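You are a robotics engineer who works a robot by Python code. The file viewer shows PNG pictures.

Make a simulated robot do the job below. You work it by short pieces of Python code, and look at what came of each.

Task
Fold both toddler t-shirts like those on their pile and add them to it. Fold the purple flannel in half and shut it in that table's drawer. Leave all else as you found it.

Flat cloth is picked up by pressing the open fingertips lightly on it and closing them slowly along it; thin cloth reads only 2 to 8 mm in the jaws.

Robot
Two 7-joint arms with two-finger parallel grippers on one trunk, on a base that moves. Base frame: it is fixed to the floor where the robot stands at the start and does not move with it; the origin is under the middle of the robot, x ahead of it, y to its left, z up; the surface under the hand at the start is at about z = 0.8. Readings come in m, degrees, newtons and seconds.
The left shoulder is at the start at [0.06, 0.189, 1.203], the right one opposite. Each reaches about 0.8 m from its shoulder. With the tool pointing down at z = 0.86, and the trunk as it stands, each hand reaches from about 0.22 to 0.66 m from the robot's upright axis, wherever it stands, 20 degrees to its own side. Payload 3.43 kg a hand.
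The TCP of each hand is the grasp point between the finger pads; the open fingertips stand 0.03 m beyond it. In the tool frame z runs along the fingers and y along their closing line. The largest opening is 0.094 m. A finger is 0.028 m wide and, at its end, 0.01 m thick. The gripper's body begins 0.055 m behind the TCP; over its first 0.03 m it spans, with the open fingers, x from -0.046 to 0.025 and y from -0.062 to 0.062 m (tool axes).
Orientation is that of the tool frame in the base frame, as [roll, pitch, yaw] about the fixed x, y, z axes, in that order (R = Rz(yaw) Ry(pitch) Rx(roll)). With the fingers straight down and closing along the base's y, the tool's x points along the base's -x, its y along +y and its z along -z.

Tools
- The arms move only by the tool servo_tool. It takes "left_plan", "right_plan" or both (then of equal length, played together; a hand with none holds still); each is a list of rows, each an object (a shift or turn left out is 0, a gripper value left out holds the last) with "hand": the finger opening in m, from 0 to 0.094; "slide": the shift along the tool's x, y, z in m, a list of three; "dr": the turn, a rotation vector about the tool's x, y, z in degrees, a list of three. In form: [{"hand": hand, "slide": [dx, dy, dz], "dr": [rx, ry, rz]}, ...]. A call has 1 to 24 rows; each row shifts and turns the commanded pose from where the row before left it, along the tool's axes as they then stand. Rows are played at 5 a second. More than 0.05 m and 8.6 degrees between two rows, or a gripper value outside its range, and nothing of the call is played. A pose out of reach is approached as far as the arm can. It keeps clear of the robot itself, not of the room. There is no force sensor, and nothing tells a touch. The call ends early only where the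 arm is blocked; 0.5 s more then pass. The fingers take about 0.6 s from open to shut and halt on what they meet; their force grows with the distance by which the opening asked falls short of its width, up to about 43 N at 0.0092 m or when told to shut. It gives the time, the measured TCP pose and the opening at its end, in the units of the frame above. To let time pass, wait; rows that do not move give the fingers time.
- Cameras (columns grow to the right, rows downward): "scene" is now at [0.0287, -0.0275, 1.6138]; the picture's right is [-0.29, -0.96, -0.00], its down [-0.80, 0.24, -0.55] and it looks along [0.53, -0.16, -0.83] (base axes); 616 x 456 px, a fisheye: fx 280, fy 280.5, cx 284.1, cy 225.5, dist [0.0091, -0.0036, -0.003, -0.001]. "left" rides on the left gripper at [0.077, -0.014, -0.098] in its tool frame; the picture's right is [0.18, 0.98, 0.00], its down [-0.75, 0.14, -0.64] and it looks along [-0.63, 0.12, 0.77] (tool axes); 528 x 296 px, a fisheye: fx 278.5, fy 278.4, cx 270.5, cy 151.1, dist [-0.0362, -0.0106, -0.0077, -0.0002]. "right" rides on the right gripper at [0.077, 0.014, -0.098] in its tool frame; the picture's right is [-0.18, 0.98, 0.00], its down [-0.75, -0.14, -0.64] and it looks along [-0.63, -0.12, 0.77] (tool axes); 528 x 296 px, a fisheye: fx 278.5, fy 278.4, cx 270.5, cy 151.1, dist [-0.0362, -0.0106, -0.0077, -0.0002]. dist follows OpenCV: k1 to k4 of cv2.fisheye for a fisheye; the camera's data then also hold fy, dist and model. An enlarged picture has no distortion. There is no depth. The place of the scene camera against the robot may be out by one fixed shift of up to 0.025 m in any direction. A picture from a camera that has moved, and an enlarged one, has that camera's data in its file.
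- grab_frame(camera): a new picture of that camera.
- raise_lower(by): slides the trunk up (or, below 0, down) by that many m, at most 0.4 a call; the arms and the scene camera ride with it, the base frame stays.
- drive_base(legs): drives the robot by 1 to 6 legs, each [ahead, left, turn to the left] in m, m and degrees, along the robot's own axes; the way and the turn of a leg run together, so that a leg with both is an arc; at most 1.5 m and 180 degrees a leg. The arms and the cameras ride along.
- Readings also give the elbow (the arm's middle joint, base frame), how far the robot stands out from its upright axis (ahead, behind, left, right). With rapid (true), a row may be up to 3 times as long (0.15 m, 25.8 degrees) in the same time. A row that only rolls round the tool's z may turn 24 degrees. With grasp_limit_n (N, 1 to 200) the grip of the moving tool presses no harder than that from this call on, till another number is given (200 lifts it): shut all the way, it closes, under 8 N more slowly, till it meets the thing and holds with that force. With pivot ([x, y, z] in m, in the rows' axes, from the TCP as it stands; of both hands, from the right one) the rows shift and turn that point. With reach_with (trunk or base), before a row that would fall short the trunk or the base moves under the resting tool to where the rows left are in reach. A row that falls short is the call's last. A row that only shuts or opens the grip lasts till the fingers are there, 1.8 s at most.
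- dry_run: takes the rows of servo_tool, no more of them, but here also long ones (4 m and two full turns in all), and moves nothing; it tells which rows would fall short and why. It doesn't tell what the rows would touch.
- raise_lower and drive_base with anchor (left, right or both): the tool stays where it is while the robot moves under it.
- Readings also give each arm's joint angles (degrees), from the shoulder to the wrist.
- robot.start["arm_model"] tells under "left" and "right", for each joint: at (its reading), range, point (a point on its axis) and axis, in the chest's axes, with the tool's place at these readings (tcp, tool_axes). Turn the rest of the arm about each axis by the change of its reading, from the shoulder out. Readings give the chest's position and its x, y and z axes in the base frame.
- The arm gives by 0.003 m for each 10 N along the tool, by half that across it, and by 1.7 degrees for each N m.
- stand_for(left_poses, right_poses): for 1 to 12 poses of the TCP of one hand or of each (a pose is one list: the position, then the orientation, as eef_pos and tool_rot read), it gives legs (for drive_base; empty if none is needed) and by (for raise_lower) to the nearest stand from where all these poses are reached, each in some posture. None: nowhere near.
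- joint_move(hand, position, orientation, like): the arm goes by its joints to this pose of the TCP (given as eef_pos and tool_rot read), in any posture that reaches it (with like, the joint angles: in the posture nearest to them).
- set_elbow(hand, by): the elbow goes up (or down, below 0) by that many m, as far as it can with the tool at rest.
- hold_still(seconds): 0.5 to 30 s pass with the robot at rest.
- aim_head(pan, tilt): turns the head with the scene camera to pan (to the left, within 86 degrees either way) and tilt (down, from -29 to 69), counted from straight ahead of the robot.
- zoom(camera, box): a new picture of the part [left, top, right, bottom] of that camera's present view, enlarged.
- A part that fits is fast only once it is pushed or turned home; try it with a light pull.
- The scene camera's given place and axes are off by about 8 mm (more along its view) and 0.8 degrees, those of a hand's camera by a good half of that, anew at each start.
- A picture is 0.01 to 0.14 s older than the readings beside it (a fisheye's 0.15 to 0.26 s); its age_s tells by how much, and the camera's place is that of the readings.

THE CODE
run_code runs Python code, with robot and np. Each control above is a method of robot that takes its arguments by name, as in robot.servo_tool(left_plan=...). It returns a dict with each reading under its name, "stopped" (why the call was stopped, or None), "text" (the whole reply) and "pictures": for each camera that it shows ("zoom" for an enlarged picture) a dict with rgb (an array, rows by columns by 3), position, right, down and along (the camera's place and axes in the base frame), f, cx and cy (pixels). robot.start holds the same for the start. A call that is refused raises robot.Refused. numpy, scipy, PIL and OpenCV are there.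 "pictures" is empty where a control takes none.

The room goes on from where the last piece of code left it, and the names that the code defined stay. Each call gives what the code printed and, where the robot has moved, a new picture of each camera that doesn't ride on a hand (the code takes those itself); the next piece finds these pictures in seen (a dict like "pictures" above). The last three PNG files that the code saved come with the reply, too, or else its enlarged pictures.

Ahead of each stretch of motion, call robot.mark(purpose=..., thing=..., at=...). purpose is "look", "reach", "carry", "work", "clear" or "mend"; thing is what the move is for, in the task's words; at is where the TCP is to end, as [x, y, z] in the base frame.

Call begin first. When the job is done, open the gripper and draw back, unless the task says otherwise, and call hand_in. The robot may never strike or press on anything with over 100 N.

Request:
begin()

```text
The code runs in /workdir/runs/start0.
t: 0.0
left_eef_pos: [0.4122, 0.0393, 0.9928]
left_tool_rot: [-180.0, 0.0, -179.9]
left_grip_width: 0.094
left_joint angles: [-23.0, 29.6, 19.6, 102.3, 0.0, 28.5, 23.0]
left_elbow: [0.2648, 0.1037, 1.4186]
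right_eef_pos: [0.3276, -0.2522, 1.0015]
right_tool_rot: [-180.0, -0.1, 180.0]
right_grip_width: 0.094
right_joint angles: [13.3, 14.4, 24.6, 125.1, 0.0, 15.8, -13.3]
right_elbow: [0.2229, -0.2277, 1.4591]
trunk travel left (down, up): [-0.775, 0.215]
robot x, y, heading: [-0.0019, -0.0034, -0.2]
stands out: [0.465, 0.23, 0.274, 0.314]
chest position: [0.002, -0.0005, 1.2024]
chest axes: [[1.0, 0.0, -0.0014], [0.0, 1.0, 0.0007], [0.0014, -0.0007, 1.0]]
head pan, tilt: [-17.0, 56.3]
at 0 s; pictures: scene
```

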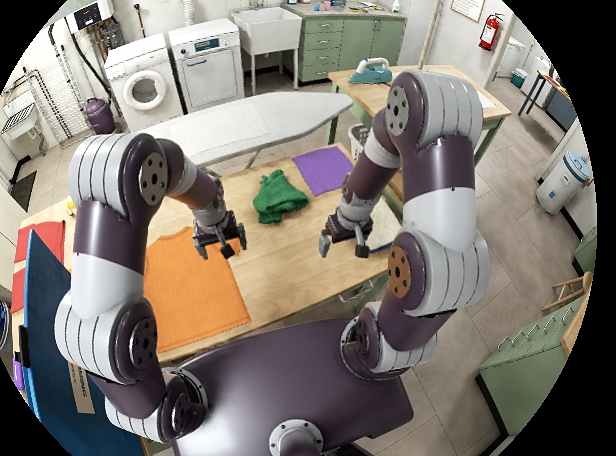

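```python
import json
print(robot.start.keys())
print(robot.start['arm_model'])
print({k:(v if k!='rgb' else v.shape) for k,v in robot.start['pictures']['scene'].items()})
from PIL import Image
def save(p,name,scale=1):
    im=Image.fromarray(p['rgb'])
    if scale!=1: im=im.resize((int(im.width*scale),int(im.height*scale)),Image.LANCZOS)
    im.save(name)
r=robot.grab_frame(camera='scene'); save(r['pictures']['scene'],'s.png',2)
r=robot.grab_frame(camera='left'); save(r['pictures']['left'],'l.png',2)
print({k:(v if k!='rgb' else v.shape) for k,v in r['pictures']['left'].items()})
r=robot.grab_frame(camera='right'); save(r['pictures']['right'],'r.png',2)
print(r['text'])
```

```text
dict_keys(['stopped', 'text', 't', 'left_eef_pos', 'left_tool_rot', 'left_grip_width', 'left_joint angles', 'left_elbow', 'right_eef_pos', 'right_tool_rot', 'right_grip_width', 'right_joint angles', 'right_elbow', 'trunk travel left (down, up)', 'robot x, y, heading', 'stands out', 'chest position', 'chest axes', 'head pan, tilt', 'pictures', 'arm_model'])
{'left': {'at': [-23.0, 29.55, 19.59, 102.34, -0.02, 28.5, 23.02], 'range': [[-129.0, 129.0], [-18.0, 155.0], [-26.0, 95.0], [2.0, 147.0], [-164.0, 164.0], [-115.0, 55.0], [-172.0, 172.0]], 'point': [[0.0584, 0.1896, -0.0996], [0.0583, 0.1896, 0.0004], [0.1301, 0.1591, 0.1386], [0.2614, 0.1034, 0.2164], [0.3276, 0.0753, 0.1571], [0.4087, 0.0408, -0.0044], [0.4088, 0.0408, -0.0744]], 'axis': [[-0.0014, 0.0007, 1.0], [0.3908, 0.9205, 0.0], [0.3908, 0.9205, 0.0], [0.3908, 0.9205, 0.0], [-0.4408, 0.1872, 0.8779], [0.3911, 0.9203, 0.0001], [-0.0019, 0.0006, 1.0]], 'slides': [False, False, False, False, False, False, False], 'tcp': [0.4091, 0.0407, -0.2094], 'tool_axes': [[-1.0, 0.0001, -0.0019], [0.0001, 1.0, -0.0006], [0.0019, -0.0006, -1.0]]},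 'right': {'at': [13.28, 14.43, 24.59, 125.12, 0.01, 15.84, -13.29], 'range': [[-129.0, 129.0], [-18.0, 155.0], [-26.0, 95.0], [2.0, 147.0], [-164.0, 164.0], [-115.0, 55.0], [-172.0, 172.0]], 'point': [[0.0584, -0.1881, -0.0994], [0.0583, -0.188, 0.0006], [0.0966, -0.197, 0.1544], [0.2199, -0.2261, 0.2561], [0.2755, -0.2392, 0.1824], [0.3247, -0.2509, 0.0056], [0.3248, -0.2509, -0.0644]], 'axis': [[0.0014, -0.0007, -1.0], [0.2296, 0.9733, -0.0003], [0.2296, 0.9733, -0.0003], [0.2296, 0.9733, -0.0003], [0.2673, -0.0634, -0.9615], [0.2298, 0.9732, -0.0003], [0.0018, -0.0007, -1.0]], 'slides': [False, False, False, False, False, False, False], 'tcp': [0.3251, -0.251, -0.1994], 'tool_axes': [[-1.0, -0.0001, -0.0018], [-0.0001, 1.0, -0.0007], [0.0018, -0.0007, -1.0]]}}
{'position': array([ 0.0287, -0.0275,  1.6138]), 'right': array([-2.921e-01, -9.564e-01, -2.000e-04]), 'down': array([-0.7968,  0.2435, -0.5529]), 'along': array([ 0.5289, -0.1614, -0.8332]), 'f': 280.0, 'cx': 284.1, 'cy': 225.5, 'fy': 280.5, 'dist': array([ 0.0091, -0.0036, -0.003 , -0.001 ]), 'model': 'fisheye', 'age_s': 0.167, 'rgb': (456, 616, 3)}
{'position': array([0.3362, 0.0253, 1.0904]), 'right': array([-0.1837,  0.9829,  0.0018]), 'down': array([0.7538, 0.1397, 0.6421]), 'along': array([ 0.6309,  0.1194, -0.7666]), 'f': 278.5, 'cx': 270.5, 'cy': 151.1, 'fy': 278.4, 'dist': array([-0.0362, -0.0106, -0.0077, -0.0002]), 'model': 'fisheye', 'age_s': 0.195, 'rgb': (296, 528, 3)}
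taken
at 0 s; pictures: s.png, l.png, r.png
```

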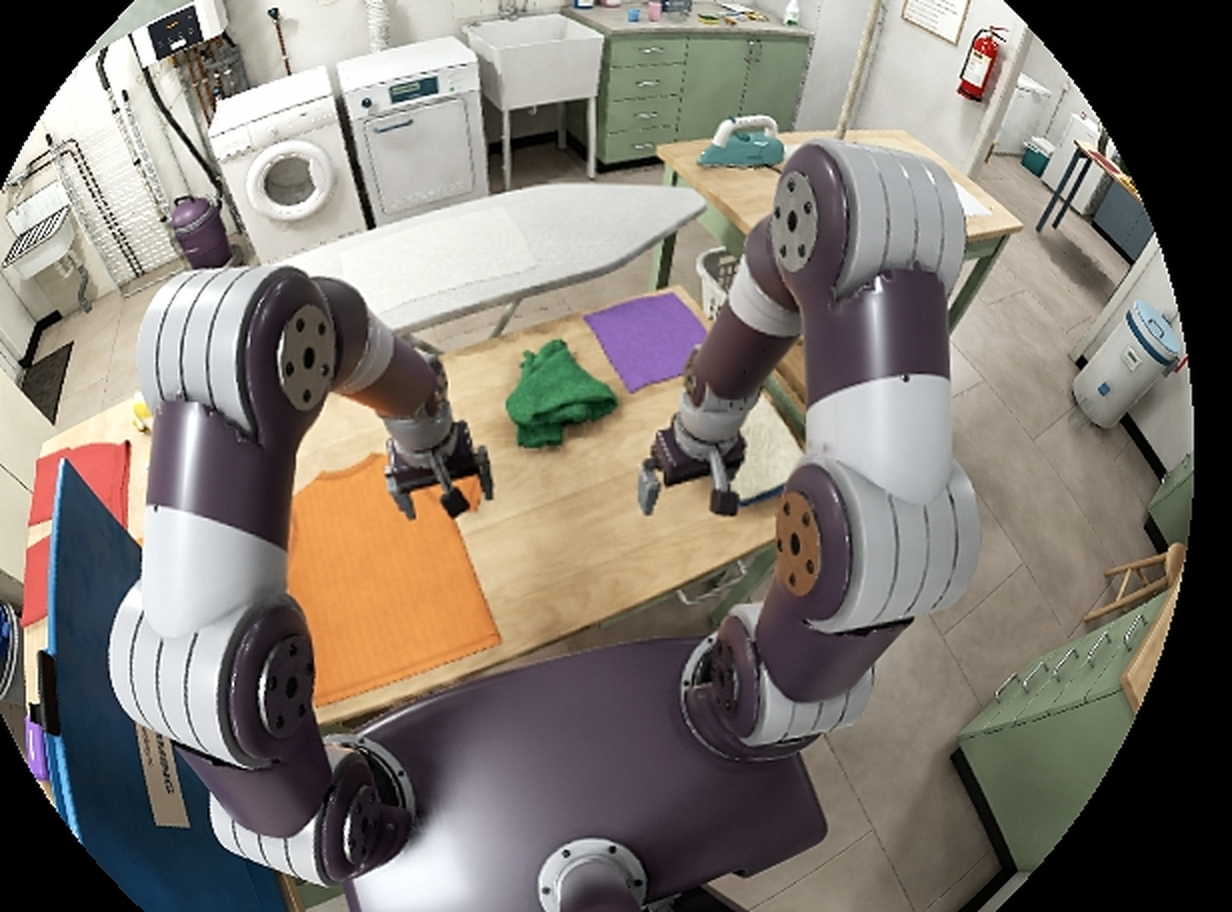

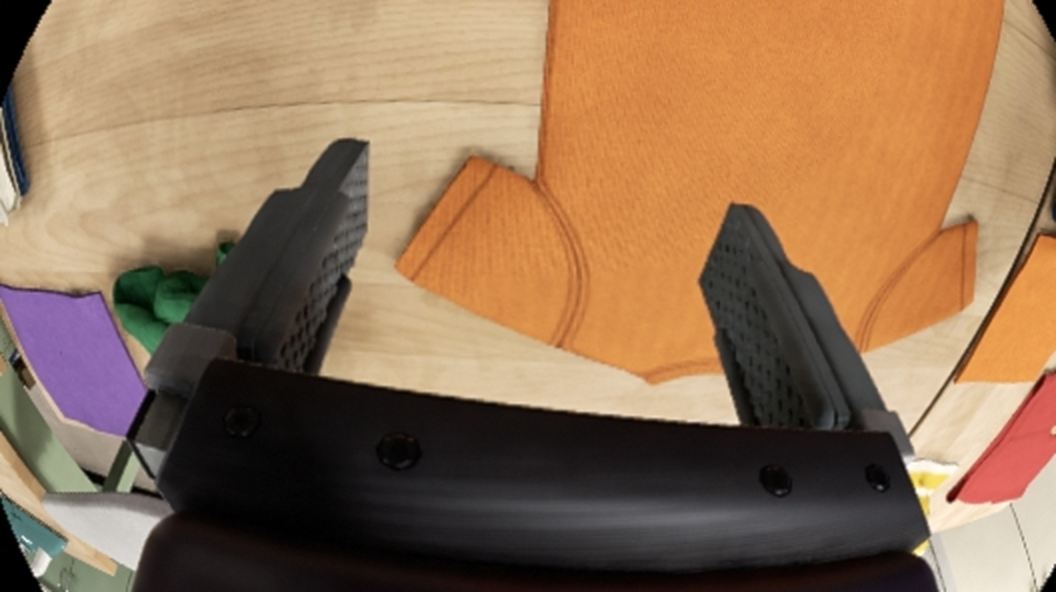

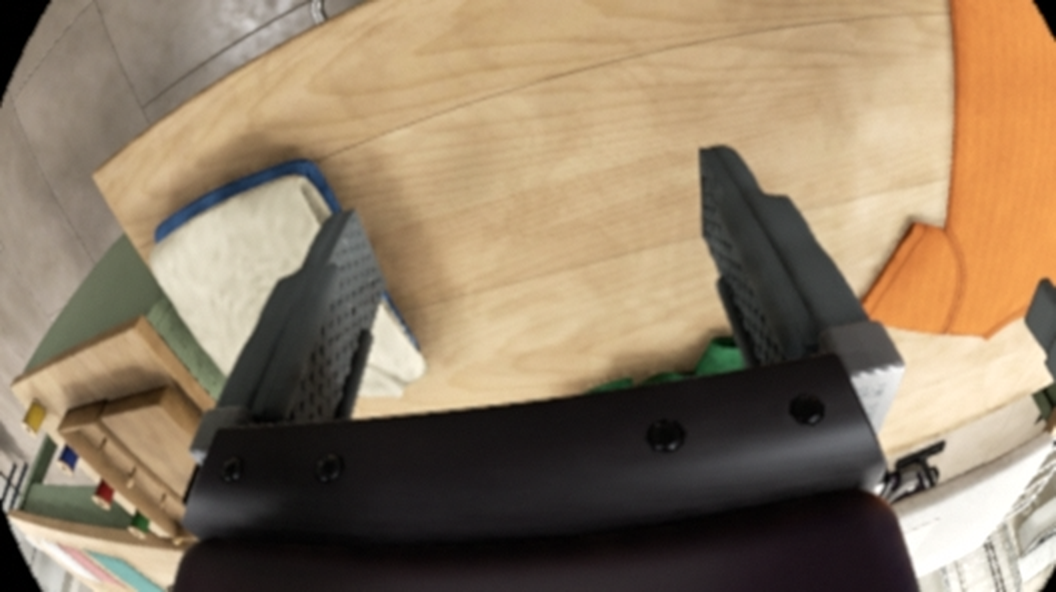

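```python
import cv2
from scipy.spatial.transform import Rotation as Rot
def K(p): return np.array([[p['f'],0,p['cx']],[0,p.get('fy',p['f']),p['cy']],[0,0,1.]])
def Rc(p): return np.array([p['right'],p['down'],p['along']],float)
def proj(p,P):
    P=np.asarray(P,float).reshape(-1,3)
    c=(P-np.array(p['position']))@Rc(p).T
    fy=p.get('fy',p['f'])
    if p.get('model')=='fisheye':
        r=np.hypot(c[:,0],c[:,1]); th=np.arctan2(r,c[:,2]); k=p['dist']
        td=th*(1+k[0]*th**2+k[1]*th**4+k[2]*th**6+k[3]*th**8)
        s=td/np.maximum(r,1e-9)
        uv=np.stack([p['f']*c[:,0]*s+p['cx'],fy*c[:,1]*s+p['cy']],1)
        uv[th>1.35]=-1000
        return uv
    uv=np.stack([p['f']*c[:,0]/c[:,2]+p['cx'],fy*c[:,1]/c[:,2]+p['cy']],1); uv[c[:,2]<=0]=-1000
    return uv
def ray(p,u,v):
    x=(u-p['cx'])/p['f']; y=(v-p['cy'])/p.get('fy',p['f'])
    if p.get('model')=='fisheye':
        td=np.hypot(x,y); th=td; k=p['dist']
        for _ in range(30): th=td/(1+k[0]*th**2+k[1]*th**4+k[2]*th**6+k[3]*th**8)
        d=np.array([x/max(td,1e-9)*np.sin(th),y/max(td,1e-9)*np.sin(th),np.cos(th)])
    else:
        d=np.array([x,y,1.]); d/=np.linalg.norm(d)
    return Rc(p).T@d
def bp(p,u,v,z=0.8):
    d=ray(p,u,v); o=np.array(p['position']); return o+d*(z-o[2])/d[2]
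def tri(obs):
    A=np.zeros((3,3));b=np.zeros(3)
    for p,u,v in obs:
        d=ray(p,u,v);M=np.eye(3)-np.outer(d,d);A+=M;b+=M@np.array(p['position'])
    X=np.linalg.solve(A,b)
    return X,[np.linalg.norm(np.cross(ray(p,u,v),X-np.array(p['position']))) for p,u,v in obs]
def top(p,xr=(0.1,0.85),yr=(-0.7,0.8),z=0.8,res=0.001,name=None,grid=0.05,pts=None):
    xs=np.arange(xr[1],xr[0],-res); ys=np.arange(yr[1],yr[0],-res)
    X,Y=np.meshgrid(xs,ys,indexing='ij')
    uv=proj(p,np.stack([X.ravel(),Y.ravel(),np.full(X.size,z)],1)).astype(np.float32)
    im=cv2.remap(np.ascontiguousarray(p['rgb']),uv[:,0].reshape(X.shape),uv[:,1].reshape(X.shape),cv2.INTER_CUBIC)
    if name:
        o=im.copy()
        if grid:
            g=o.copy()
            for x in np.arange(np.ceil(xr[0]/grid)*grid,xr[1],grid):
                r_=int(round((xr[1]-x)/res)); cv2.line(g,(0,r_),(o.shape[1],r_),(0,255,255),1)
            for y in np.arange(np.ceil(yr[0]/grid)*grid,yr[1],grid):
                c_=int(round((yr[1]-y)/res)); cv2.line(g,(c_,0),(c_,o.shape[0]),(0,255,255),1)
            o=cv2.addWeighted(o,0.75,g,0.25,0)
            for x in np.arange(np.ceil(xr[0]/grid)*grid,xr[1],grid):
                r_=int(round((xr[1]-x)/res)); cv2.putText(o,'%.2f'%x,(2,r_-2),0,0.4,(0,0,255),1,cv2.LINE_AA)
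            for y in np.arange(np.ceil(yr[0]/grid)*grid,yr[1],grid):
                c_=int(round((yr[1]-y)/res)); cv2.putText(o,'%.2f'%y,(c_-15,12),0,0.4,(0,0,255),1,cv2.LINE_AA)
        if pts is not None:
            for q in pts: cv2.circle(o,(int(round((yr[1]-q[1])/res)),int(round((xr[1]-q[0])/res))),4,(255,0,0),1)
        Image.fromarray(o).save(name)
    return im
S0=robot.grab_frame(camera='scene')['pictures']['scene']
L0=robot.grab_frame(camera='left')['pictures']['left']
R0=robot.grab_frame(camera='right')['pictures']['right']
top(S0,(0.0,0.9),(-0.8,0.9),res=0.00125,name='a.png',grid=0.1)
top(L0,(0.0,0.9),(-0.8,0.9),res=0.00125,name='b.png',grid=0.1)
top(R0,(0.0,0.9),(-0.8,0.9),res=0.00125,name='c.png',grid=0.1)
```

```text
at 0 s; pictures: a.png, b.png, c.png
```

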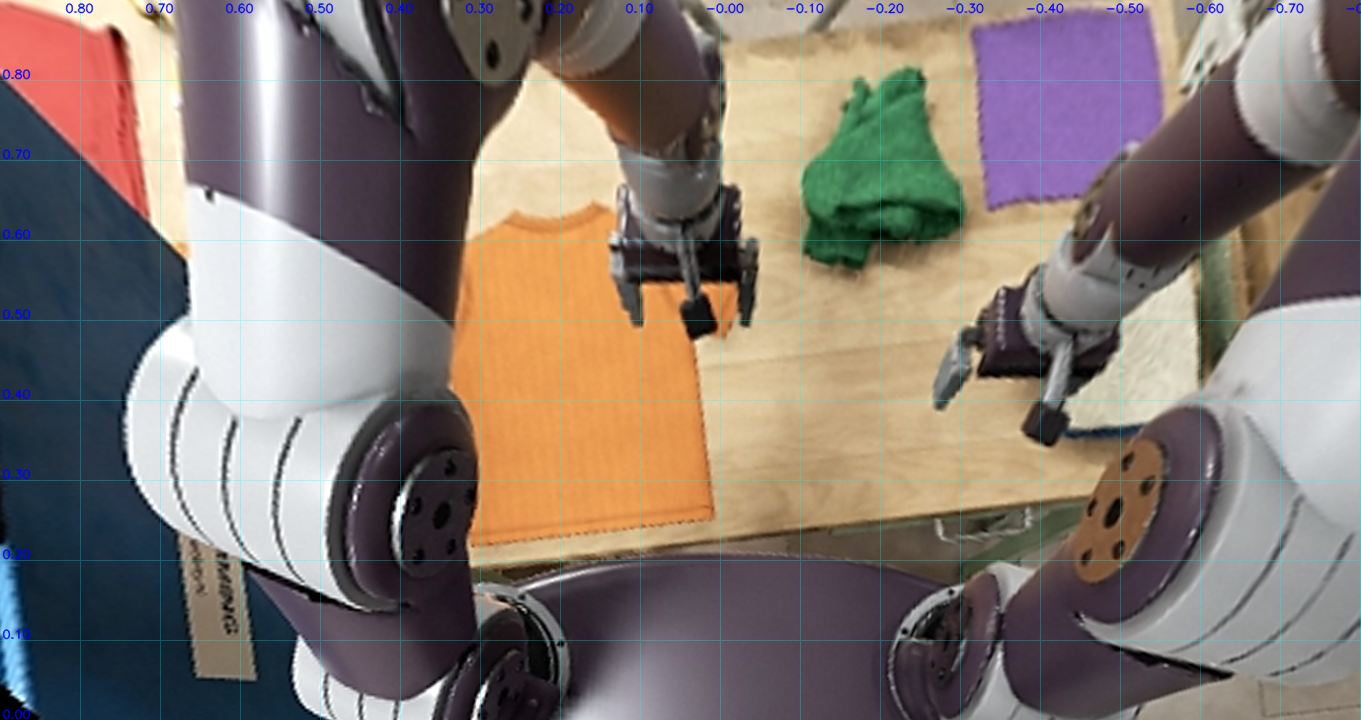

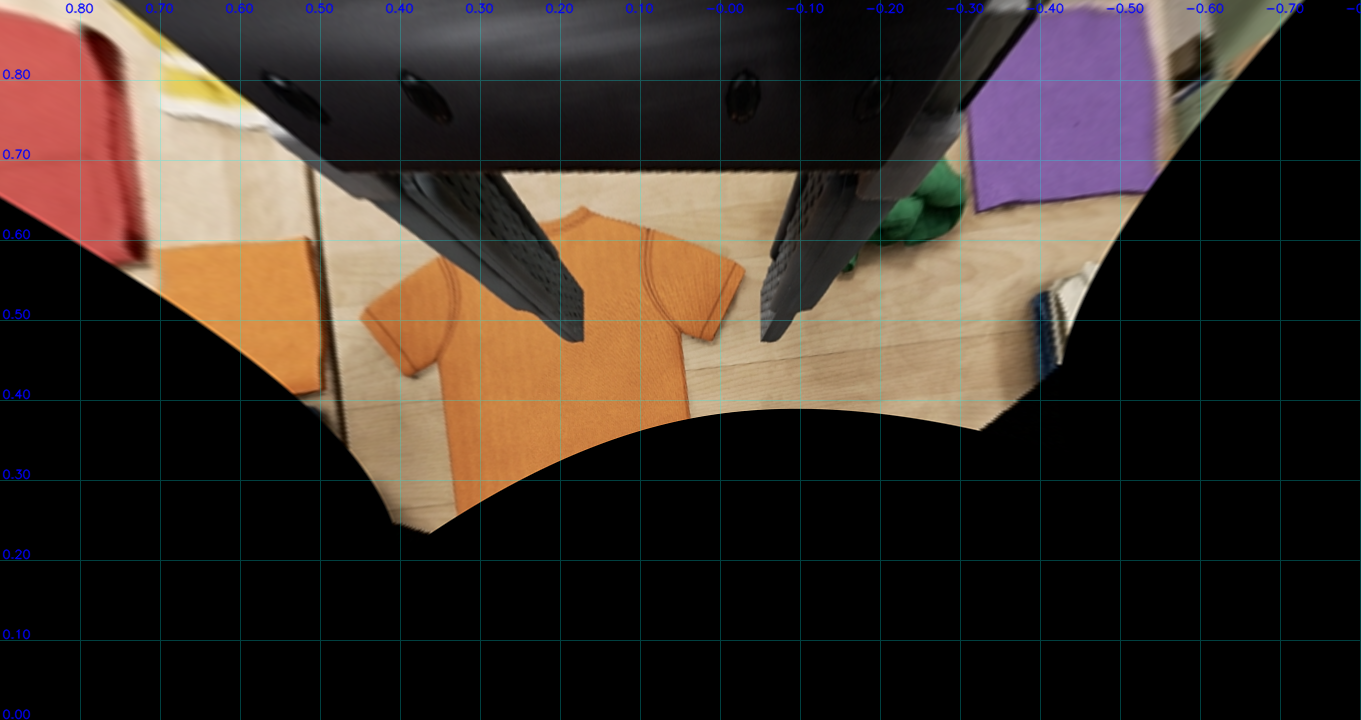

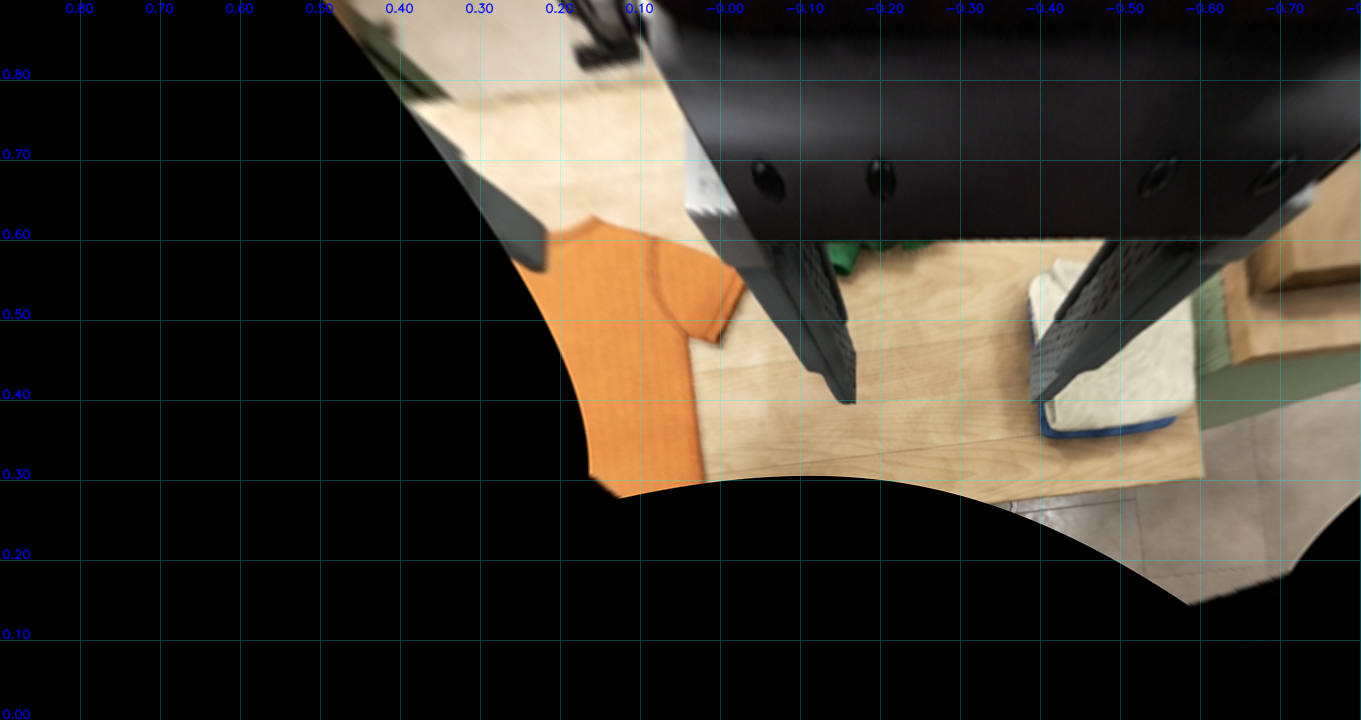

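```python
def zm(cam,box,name=None):
    p=robot.zoom(camera=cam,box=box)['pictures']['zoom']
    if name: save(p,name)
    return p
z=zm('scene',[0,180,180,440],'a.png'); print(z['rgb'].shape, {k:v for k,v in z.items() if k!='rgb'})
z=zm('right',[50,60,250,220],'b.png')
z=zm('scene',[230,130,420,290],'c.png')
```

```text
(616, 616, 3) {'position': array([ 0.0287, -0.0275,  1.6138]), 'right': array([-2.921e-01, -9.564e-01, -2.000e-04]), 'down': array([-0.7968,  0.2435, -0.5529]), 'along': array([ 0.5289, -0.1614, -0.8332]), 'f': 256.0, 'cx': 549.0, 'cy': 66.7, 'age_s': 0.167}
at 0 s; pictures: a.png, b.png, c.png
```

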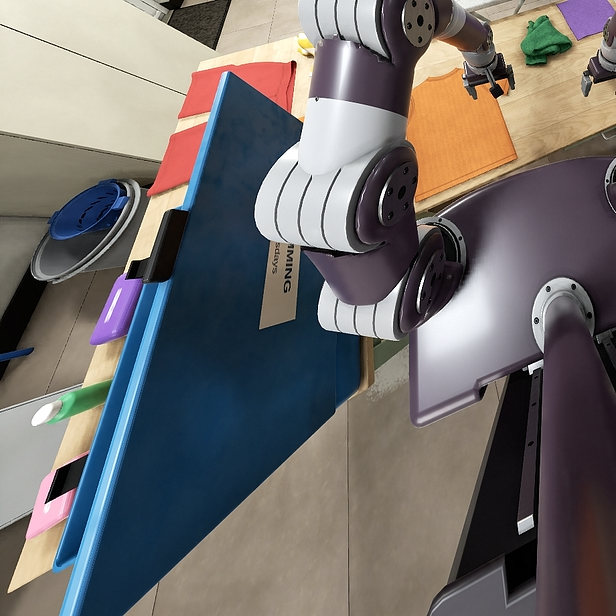

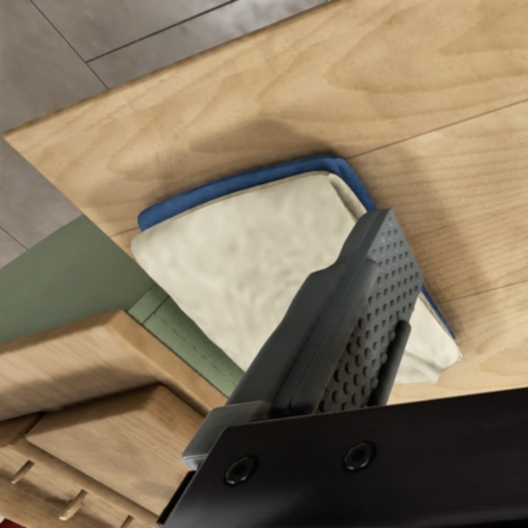

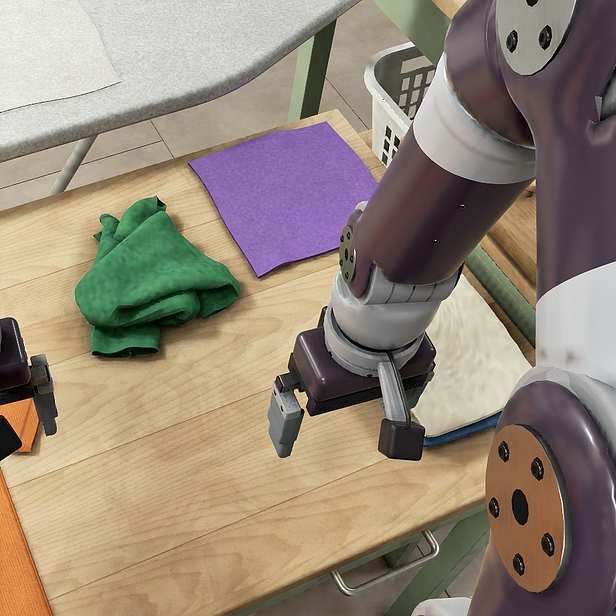

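```python
z=zm('right',[130,70,230,210],'a.png')
z=zm('left',[0,20,60,130],'b.png')
z=zm('scene',[350,185,420,265],'c.png')
```

```text
at 0 s; pictures: a.png, b.png, c.png
```

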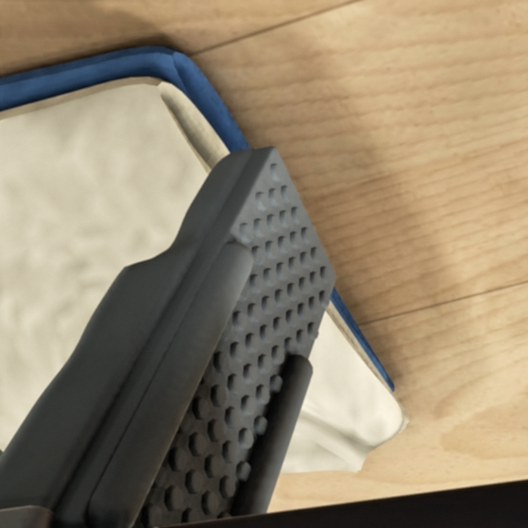

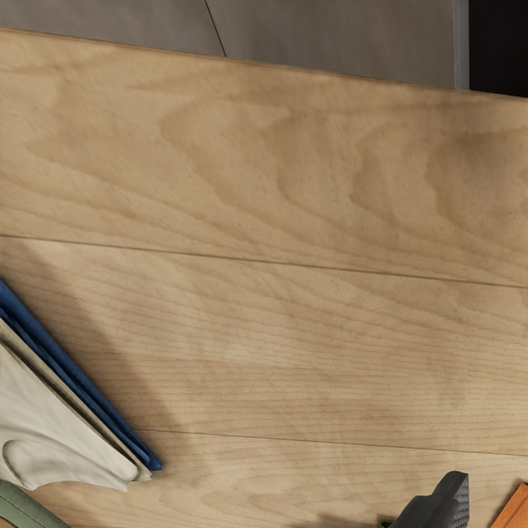

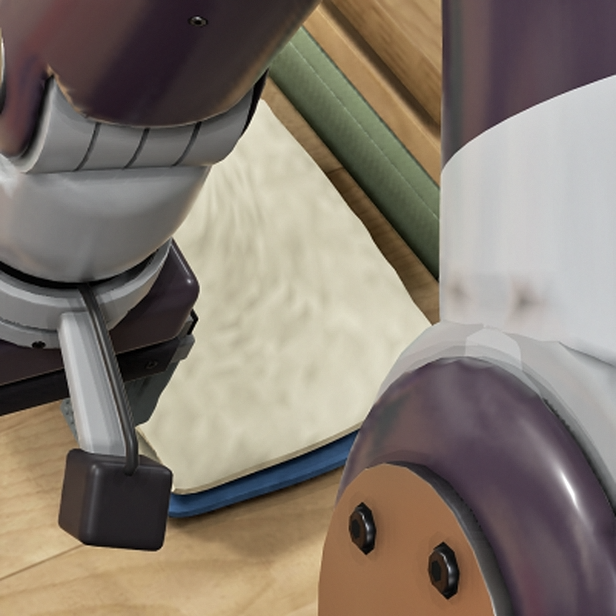

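```python
z1=zm('left',[0,70,24,130],'a.png'); print({k:v for k,v in z1.items() if k!='rgb'})
try:
    z2=zm('left',[0,30,12,170],'b.png'); print({k:v for k,v in z2.items() if k!='rgb'})
except Exception as e: print(e)
z3=zm('right',[160,160,230,215],'c.png')
```

```text
{'position': array([0.3362, 0.0253, 1.0904]), 'right': array([-0.1837,  0.9829,  0.0018]), 'down': array([0.7538, 0.1397, 0.6421]), 'along': array([ 0.6309,  0.1194, -0.7666]), 'f': 1029.2, 'cx': 1901.2, 'cy': 607.5, 'age_s': 0.195}
{'position': array([0.3362, 0.0253, 1.0904]), 'right': array([-0.1837,  0.9829,  0.0018]), 'down': array([0.7538, 0.1397, 0.6421]), 'along': array([ 0.6309,  0.1194, -0.7666]), 'f': 233.4, 'cx': 500.3, 'cy': 500.3, 'age_s': 0.195}
at 0 s; pictures: a.png, b.png, c.png
```

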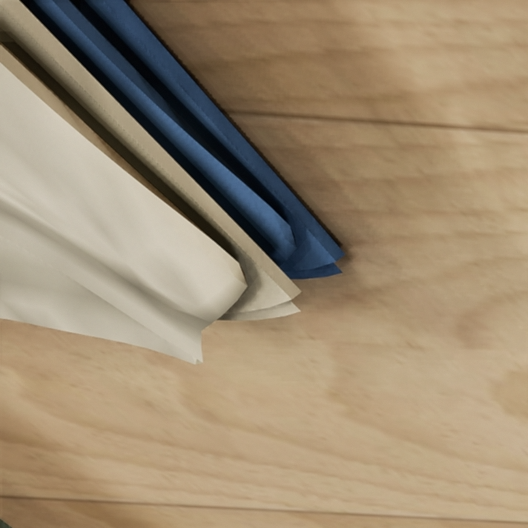

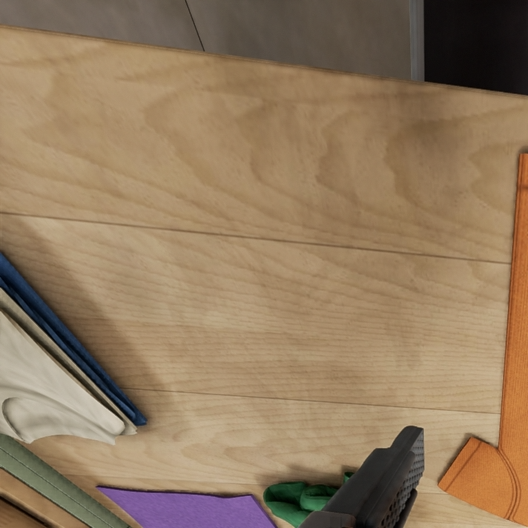

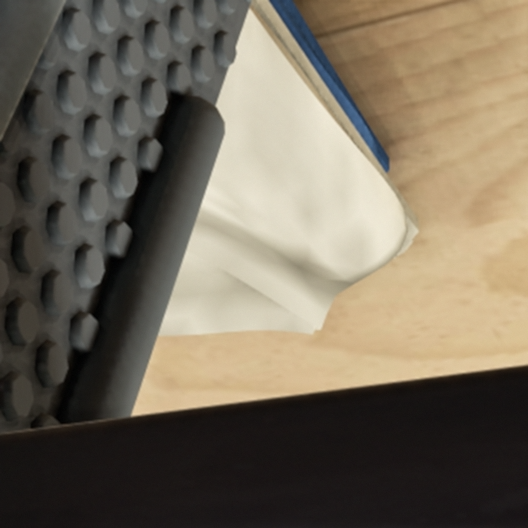

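```python
z1=zm('left',[470,20,528,200],'a.png'); print({k:v for k,v in z1.items() if k!='rgb'})
z2=zm('scene',[140,205,240,275],'b.png')
z3=zm('scene',[245,160,320,235],'c.png')
```

```text
{'position': array([0.3362, 0.0253, 1.0904]), 'right': array([-0.1837,  0.9829,  0.0018]), 'down': array([0.7538, 0.1397, 0.6421]), 'along': array([ 0.6309,  0.1194, -0.7666]), 'f': 217.1, 'cx': 62.2, 'cy': 465.4, 'age_s': 0.195}
at 0 s; pictures: a.png, b.png, c.png
```

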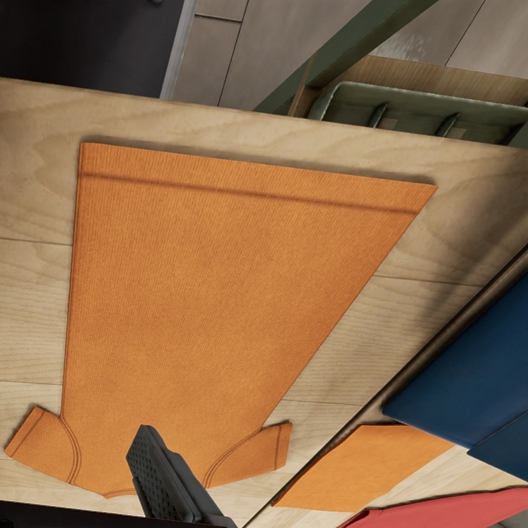

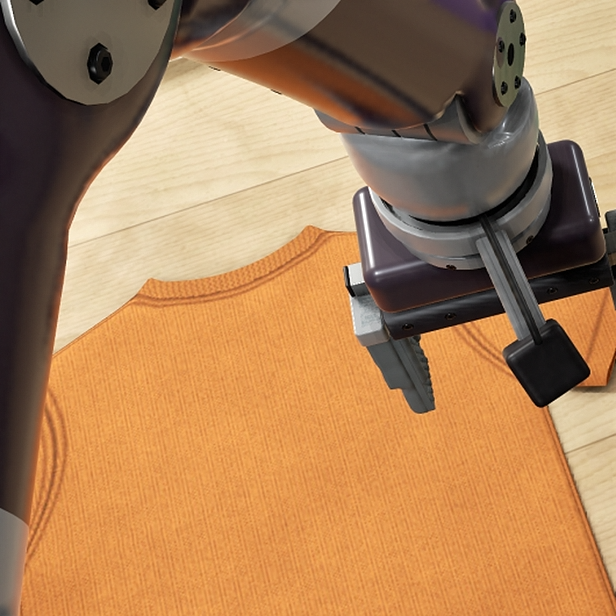

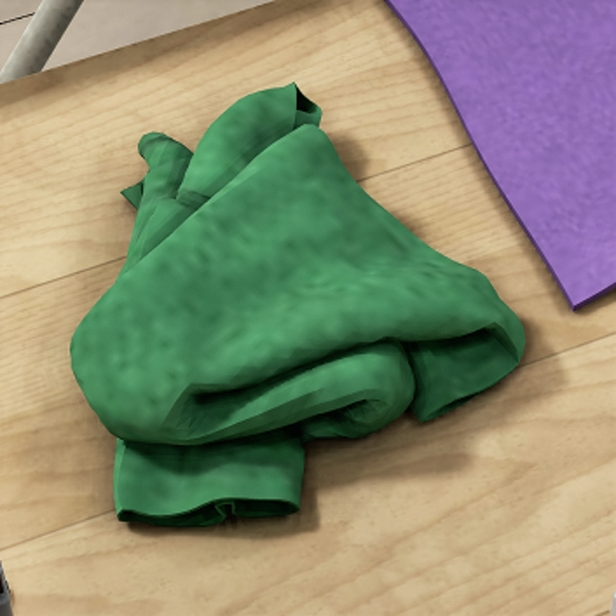

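```python
zl=z1
zs=zm('scene',[0,180,180,440])
B=bp(zl,384,412,0.8); print('lid bottom far',B, bp(zl,528,275,0.8))
n=np.cross(ray(zl,384,412),ray(zl,528,481)); o=np.array(zs['position']); d=ray(zs,227,72)
t=n@(np.array(zl['position'])-o)/(n@d); T=o+t*d; print('lid top far',T)
for uv in [(60,616),(175,210),(360,388),(374,385),(372,338)]:
    print(uv,bp(zs,*uv,T[2]),bp(zs,*uv,0.8))
# shirt
for nm,uv in dict(hemR=(81,142),hemL=(437,185),pitR=(62,417),pitL=(265,427),slRlow=(36,404),slRup=(4,451),slLlow=(291,420),slLup=(283,468),neckR=(106,499)).items():
    print(nm,bp(zl,*uv,0.8).round(4))
print('neckR',bp(z2,310,225).round(4),'neckL',bp(z2,150,277).round(4))
print(tri([(z2,310,225),(zl,106,499),(R0,494,169)]))
top(zl,(0.1,0.7),(-0.1,0.7),res=0.0008,name='a.png')
zr=zm('right',[30,50,260,230]); top(zr,(0.25,0.65),(-0.7,-0.3),z=0.83,res=0.0005,name='b.png')
zl2=zm('left',[0,30,12,170]); top(zl2,(0.25,0.65),(-0.7,-0.3),z=0.83,res=0.0005,name='c.png')
```

```text
lid bottom far [0.3907588  0.51103546 0.8       ] [0.24326011 0.48651353 0.8       ]
lid top far [0.40598725 0.4213167  1.25169994]
(60, 616) [-0.08299414  0.36486655  1.25169994] [-0.22232644  0.85432228  0.8       ]
(175, 210) [0.19023061 0.40741973 1.25169994] [0.39173117 0.9499582  0.8       ]
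(360, 388) [-0.03188638  0.17413592  1.25169994] [-0.10746457  0.42566564  0.8       ]
(374, 385) [-0.03372461  0.16185853  1.25169994] [-0.11159588  0.3980729   0.8       ]
(372, 338) [-2.78465762e-04  1.65903434e-01  1.25169994e+00] [-0.03642751  0.40716359  0.8       ]
hemR [0.2506 0.0247 0.8   ]
hemL [0.2159 0.3235 0.8   ]
pitR [0.484  0.0532 0.8   ]
pitL [0.444  0.3601 0.8   ]
slRlow [0.4709 0.0134 0.8   ]
slRup [ 0.5622 -0.0297  0.8   ]
slLlow [0.4265 0.3891 0.8   ]
slLup [0.51   0.4552 0.8   ]
neckR [0.6456 0.1731 0.8   ]
neckR [0.6461 0.1546 0.8   ] neckL [0.6356 0.256  0.8   ]
(array([0.63456758, 0.16044354, 0.80642741]), [np.float64(0.009498550802781058), np.float64(0.00833529691300602), np.float64(0.007852997536662795)])
at 0 s; pictures: a.png, b.png, c.png
```

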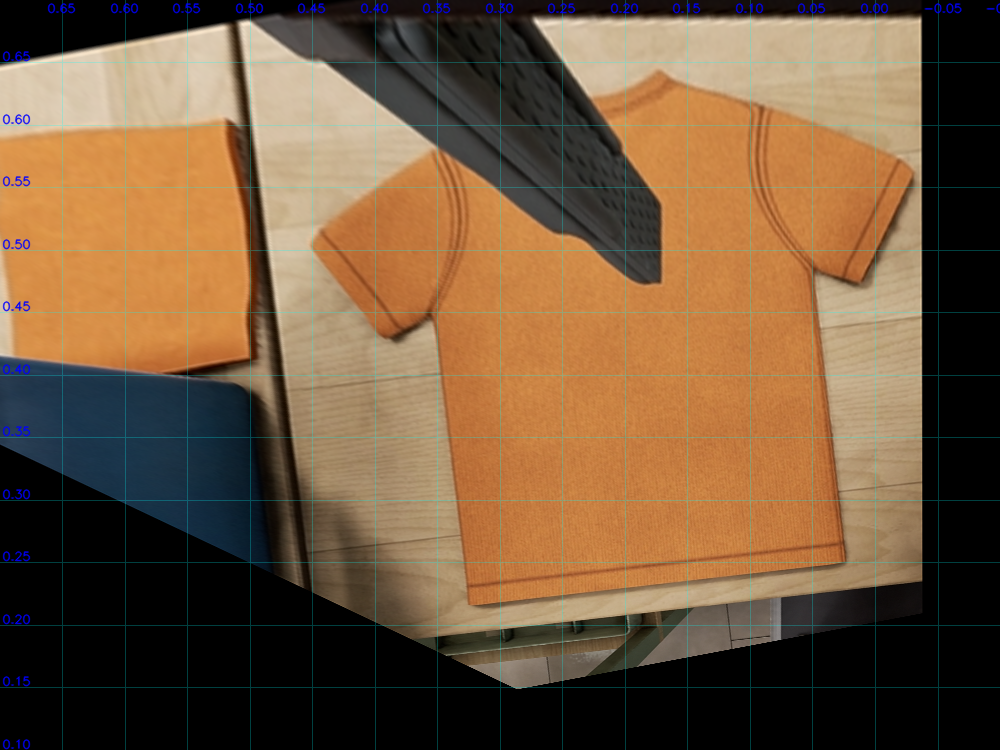

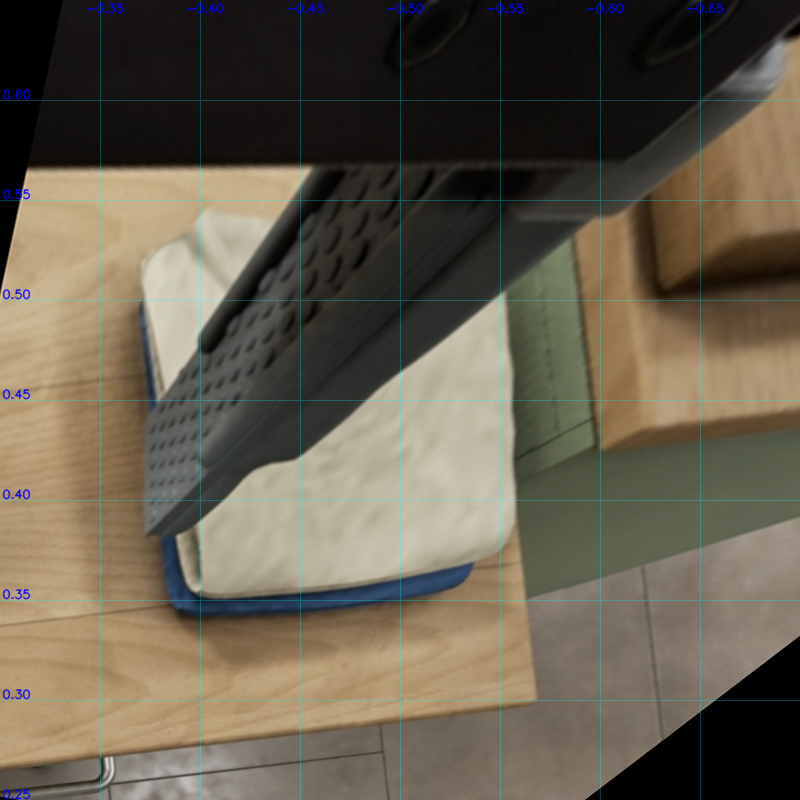

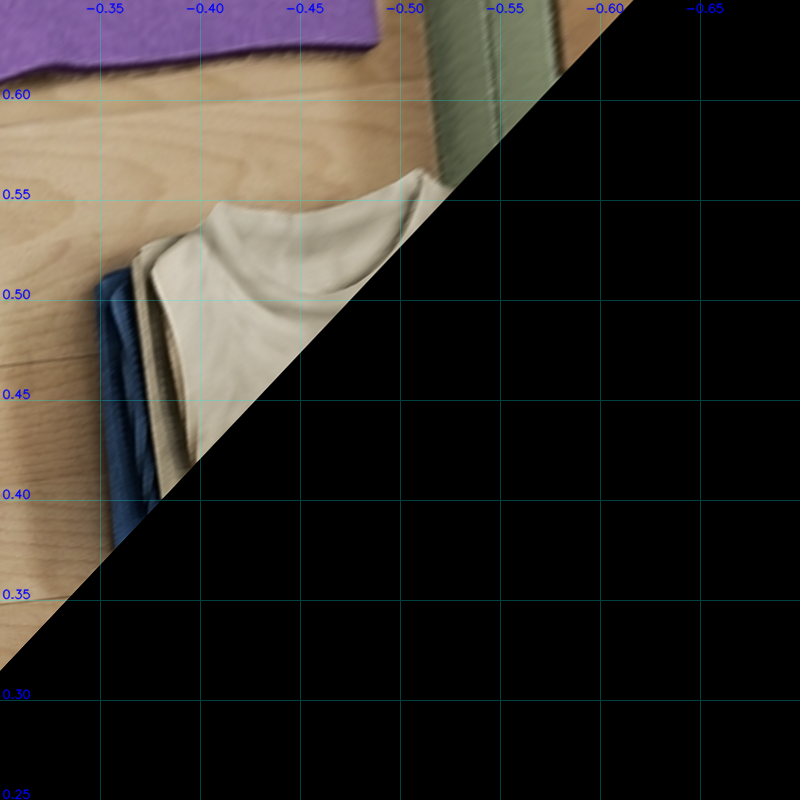

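```python
from scipy.interpolate import PchipInterpolator, CubicSpline
RD=np.diag([-1.,1.,-1.])
def Rz(a): return Rot.from_euler('z',a,degrees=True).as_matrix()
def Rx(a): return Rot.from_euler('x',a,degrees=True).as_matrix()
def Ry(a): return Rot.from_euler('y',a,degrees=True).as_matrix()
def ori(yaw=0,side=0,fwd=0):
    # side>0: fingers point to the left of the yawed frame; fwd>0: fingers point ahead
    return Rz(yaw)@Rx(side)@Ry(-fwd)@RD
state=dict(robot.start); cmd={}; grip={'left':0.094,'right':0.094}
def upd(r):
    for k,v in r.items():
        if k not in('pictures',): state[k]=v
    return r
def meas(h): return np.array(state[h+'_eef_pos'],float),Rot.from_euler('xyz',state[h+'_tool_rot'],degrees=True).as_matrix()
def sync(hs=('left','right')):
    for h in hs: cmd[h]=meas(h)
sync()
TIP=0.03
def W(tip,yaw=0,side=0,fwd=0,g=None):
    R=ori(yaw,side,fwd); return (np.array(tip,float),R,g)
def tipof(h,m=False):
    p,R=meas(h) if m else cmd[h]; return p+TIP*R[:,2]
def interp(h,wps,ts,start=None):
    # wps: fingertip-centre waypoints (tip,R,g); ts: row index of each
    p0,R0_=start if start is not None else cmd[h]
    P=[p0+TIP*R0_[:,2]]; Rs=[R0_]; G=[grip[h]]
    for tip,R,g in wps:
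        P.append(tip);Rs.append(R);G.append(G[-1] if g is None else g)
    T=np.array([0]+list(ts),float); n=int(T[-1]); t=np.arange(1,n+1)
    # rotations: cumulative rotation vectors, segment-wise
    ang=[0]
    for i in range(1,len(Rs)): ang.append(i)
    Tp=np.r_[-1,T,T[-1]+1]
    pad=lambda A:np.concatenate([A[:1],A,A[-1:]])
    Pi=PchipInterpolator(Tp,pad(np.array(P)))(t)
    Gi=np.interp(t,T,G)
    out=[]
    for k,tt in enumerate(t):
        i=min(np.searchsorted(T,tt,side='left'),len(T)-1); s=(tt-T[i-1])/(T[i]-T[i-1])
        R=Rs[i-1]@Rot.from_rotvec(s*Rot.from_matrix(Rs[i-1].T@Rs[i]).as_rotvec()).as_matrix()
        out.append((Pi[k]-TIP*R[:,2],R,float(np.clip(Gi[k],0,0.094))))
    return out
def rows(h,poses,start=None):
    p,R=start if start is not None else cmd[h]; out=[]
    for q,Q,g in poses:
        out.append(dict(hand=round(g,5),slide=[float(x) for x in R.T@(q-p)],dr=[float(x) for x in Rot.from_matrix(R.T@Q).as_rotvec(degrees=True)]))
        p,R=q,Q
    return out
def rep():
    for h in('left','right'):
        p,R=meas(h); e=(p-cmd[h][0])*1000
        print(h,'tip',tipof(h,True).round(4),'err mm',e.round(1),'rot err',np.degrees(Rot.from_matrix(R@cmd[h][1].T).as_rotvec()).round(1),'w',state[h+'_grip_width'],'q',state[h+'_joint angles'])
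def play(P,quiet=False,**kw):
    n=len(next(iter(P.values()))); RW={h:rows(h,P[h]) for h in P}
    for h in RW:
        ms=max(np.linalg.norm(r['slide']) for r in RW[h]); mr=max((np.linalg.norm(r['dr']) if np.hypot(*r['dr'][:2])>1e-3 else abs(r['dr'][2])*8.6/24) for r in RW[h])
        lim=3 if kw.get('rapid') else 1
        assert ms<=0.05*lim and mr<=8.6*lim,(h,ms,mr)
    for i in range(0,n,24):
        r=upd(robot.servo_tool(**{h+'_plan':RW[h][i:i+24] for h in RW},**kw))
        for h in P:
            q=P[h][min(i+24,n)-1]; cmd[h]=(q[0],q[1]); grip[h]=q[2]
        if r['stopped'] or 'short' in r['text']:
            print('STOPPED',r['stopped'],r['text']); rep(); raise RuntimeError('stopped')
    if not quiet: rep()
    return r
def go(ts,left=None,right=None,quiet=False,**kw):
    P={}
    for h,w in(('left',left),('right',right)):
        if w is not None: P[h]=interp(h,w,ts[h] if isinstance(ts,dict) else ts)
    return play(P,quiet,**kw)
def dry(left=None,right=None):
    kw={}
    for h,w in(('left',left),('right',right)):
        if w is not None: kw[h+'_plan']=rows(h,[(t-TIP*R[:,2],R,grip[h] if g is None else g) for t,R,g in w])
    r=robot.dry_run(**kw); print(r['text']); return r
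TH=7.1
A=np.array([np.cos(np.radians(TH)),np.sin(np.radians(TH)),0]); Bv=np.array([-A[1],A[0],0]); Z=np.array([0,0,1.])
O=np.array([0.233,0.168,0.8])
def sp(a,b,h=0): return O+a*A+b*Bv+h*Z
d=0.14
Lw=[W(sp(0.285,-0.2,0.06),TH),W(sp(0.285,-0.2,0),TH),W(sp(0.285,-0.2-d,0.05),TH),W(sp(0.285,-0.085-d,0.12),TH),W(sp(0.285,0.03-d,0.02),TH,-30),
    W(sp(0.285,0.2-d,0.08),TH),W(sp(0.285,0.2-d,0.0),TH),W(sp(0.285,0.085-d,0.12),TH),W(sp(0.285,-0.03-d,0.02),TH,15)]
Rw=[W(sp(0.025,-0.145,0.06),TH),W(sp(0.025,-0.145,0),TH),W(sp(0.025,-0.145-d,0.02),TH),W(sp(0.025,-0.085-d,0.055),TH),W(sp(0.025,-0.035-d,0.015),TH,-35),
    W(sp(0.025,0.145-d,0.08),TH),W(sp(0.025,0.145-d,0.0),TH),W(sp(0.025,0.085-d,0.055),TH),W(sp(0.025,0.035-d,0.015),TH,35)]
r=dry(Lw,Rw); print([k for k in r])
```

```text
left hand would fall short: row 3, 4 (row 3: joint 6 at its end (1 is at the shoulder); short by 0.048 m and 0.0 degrees; another posture of the arm reaches the last pose; with reach_with the robot looks for a place from which the rows are in reach)
right hand would fall short: row 6 (row 6: the arm would meet the robot's body; short by 0.032 m and 6.0 degrees; another posture of the arm reaches the last pose; with reach_with the robot looks for a place from which the rows are in reach)
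['stopped', 'text', 'left hand would fall short', 'right hand would fall short', 'pictures']
at 0 s; pictures: scene
```

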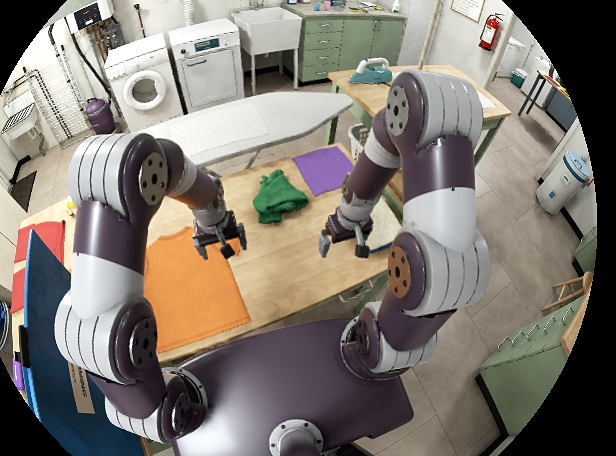

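```python
d=0.15
for fw in (0,-12,-20):
  Lw=[W(sp(0.285,-0.2,0.06),TH),W(sp(0.285,-0.2,0),TH),W(sp(0.285,-0.2-d,0.05),TH,-15,12),W(sp(0.285,-0.085-d,0.12),TH,-18,10),W(sp(0.285,0.03-d,0.02),TH,-30),
    W(sp(0.285,0.2-d,0.08),TH),W(sp(0.285,0.2-d,0.0),TH),W(sp(0.285,0.085-d,0.12),TH),W(sp(0.285,-0.03-d,0.02),TH,15,10)]
  Rw=[W(sp(0.025,-0.145,0.06),TH),W(sp(0.025,-0.145,0),TH),W(sp(0.025,-0.145-d,0.02),TH),W(sp(0.025,-0.085-d,0.055),TH),W(sp(0.025,-0.035-d,0.015),TH,-35),
    W(sp(0.025,0.145-d,0.05),TH,0,fw),W(sp(0.025,0.145-d,0.0),TH,0,fw),W(sp(0.025,0.085-d,0.055),TH,10),W(sp(0.025,0.035-d,0.015),TH,35)]
  print(fw); r=dry(Lw,Rw)
# is the other arm taken into account?
r=dry([W((0.4,0,0.9))],[W((0.4,0,0.9))])
```

```text
0
left hand would fall short: row 2 (row 2: the arm would meet the other arm; short by 0.041 m and 0.0 degrees; another posture of the arm reaches the last pose; with reach_with the robot looks for a place from which the rows are in reach)
-12
left hand would fall short: row 2 (row 2: the arm would meet the other arm; short by 0.041 m and 0.0 degrees; another posture of the arm reaches the last pose; with reach_with the robot looks for a place from which the rows are in reach)
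-20
left hand would fall short: row 2 (row 2: the arm would meet the other arm; short by 0.041 m and 0.0 degrees; another posture of the arm reaches the last pose; with reach_with the robot looks for a place from which the rows are in reach)
right hand would fall short: row 1 (row 1: the arm would meet the other arm; short by 0.058 m and 0.0 degrees; no clear posture reaches the last pose from here; it does with the base 0.071 m ahead and 0.071 to the left; it does with the tool turned by [21.0, 21.0, 0.0] degrees about the base axes; with reach_with the robot looks for a place from which the rows are in reach)
at 0 s; pictures: scene
```

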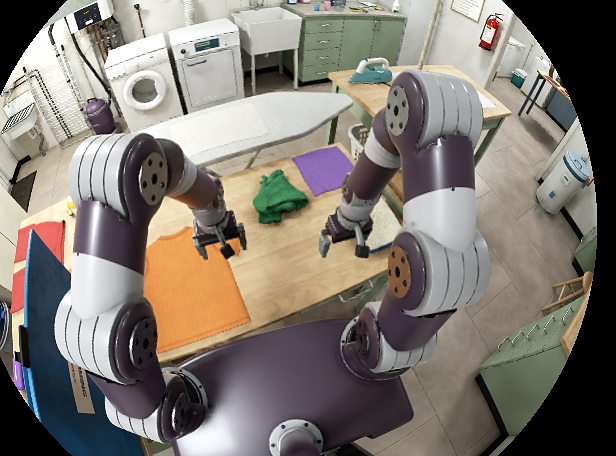

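```python
def rel(w,base):
    x,y,psi=base; Q=Rz(-psi)
    return [(Q@(t-np.array([x,y,0])),Q@R,g) for t,R,g in w]
def dryq(L,R,base=(0,0,0)):
    kw={}
    for h,w in(('left',L),('right',R)):
        if w is not None: kw[h+'_plan']=rows(h,[(t-TIP*Q[:,2],Q,grip[h] if g is None else g) for t,Q,g in rel(w,base)])
    t=robot.dry_run(**kw)['text']
    import re
    return ' | '.join(re.sub(r';.*?degrees;.*',lambda m:m.group(0).split(';')[1],l) for l in t.split('\n'))
d=0.15
def planA(d):
  Lw=[W(sp(0.285,-0.2,0.06),TH),W(sp(0.285,-0.2,0.03),TH),W(sp(0.285,-0.2,0),TH),W(sp(0.285,-0.2-d/2,0.05),TH,-7,6),W(sp(0.285,-0.2-d,0.05),TH,-15,12),W(sp(0.285,-0.085-d,0.12),TH,-18,10),W(sp(0.285,0.03-d,0.02),TH,-30)]
  Rw=[W(sp(0.025,-0.19,0.04),TH),W(sp(0.025,-0.145,0.015),TH),W(sp(0.025,-0.145,0),TH),W(sp(0.025,-0.145-d/2,0.02),TH),W(sp(0.025,-0.145-d,0.02),TH),W(sp(0.025,-0.085-d,0.055),TH),W(sp(0.025,-0.035-d,0.015),TH,-35)]
  return Lw,Rw
def planB(d):
  Lw=[W(sp(0.285,0.2-d,0.08),TH),W(sp(0.285,0.2-d,0.03),TH),W(sp(0.285,0.2-d,0.0),TH),W(sp(0.285,0.085-d,0.12),TH),W(sp(0.285,-0.03-d,0.02),TH,15,10)]
  Rw=[W(sp(0.025,0.1-d,0.05),TH),W(sp(0.025,0.145-d,0.015),TH),W(sp(0.025,0.145-d,0.0),TH),W(sp(0.025,0.085-d,0.055),TH,10),W(sp(0.025,0.035-d,0.015),TH,35)]
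  return Lw,Rw
for base in [(0,0,0),(0,0,-10),(0,0,-20),(0,0.04,-10),(0,0.04,-20),(-0.03,0.05,-25),(0,0.1,0)]:
    print(base,'A:',dryq(*planA(d),base)); print('      B:',dryq(*planB(d),base))
```

```text
(0, 0, 0) A: every row is in reach
      B: every row is in reach
(0, 0, -10) A: every row is in reach
      B: right hand would fall short: row 1, 2, 3, 4, 5 (row 1: the arm would meet the robot's body short by 0.138 m and 6.0 degrees
(0, 0, -20) A: every row is in reach
      B: right hand would fall short: row 1, 2, 3, 4, 5 (row 1: the arm would meet the robot's body short by 0.239 m and 13.0 degrees
(0, 0.04, -10) A: every row is in reach
      B: right hand would fall short: row 1, 2, 3, 4 (row 1: the arm would meet the robot's body short by 0.098 m and 4.0 degrees
(0, 0.04, -20) A: every row is in reach
      B: right hand would fall short: row 1, 2, 3, 4, 5 (row 1: the arm would meet the robot's body short by 0.189 m and 11.0 degrees
(-0.03, 0.05, -25) A: every row is in reach
      B: right hand would fall short: row 1, 2, 3, 4 (row 1: the arm would meet the robot's body short by 0.138 m and 9.0 degrees
(0, 0.1, 0) A: left hand would fall short: row 5 (row 5: the arm is stretched short by 0.007 m and 1.0 degrees
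      B: every row is in reach
at 0 s; pictures: scene
```

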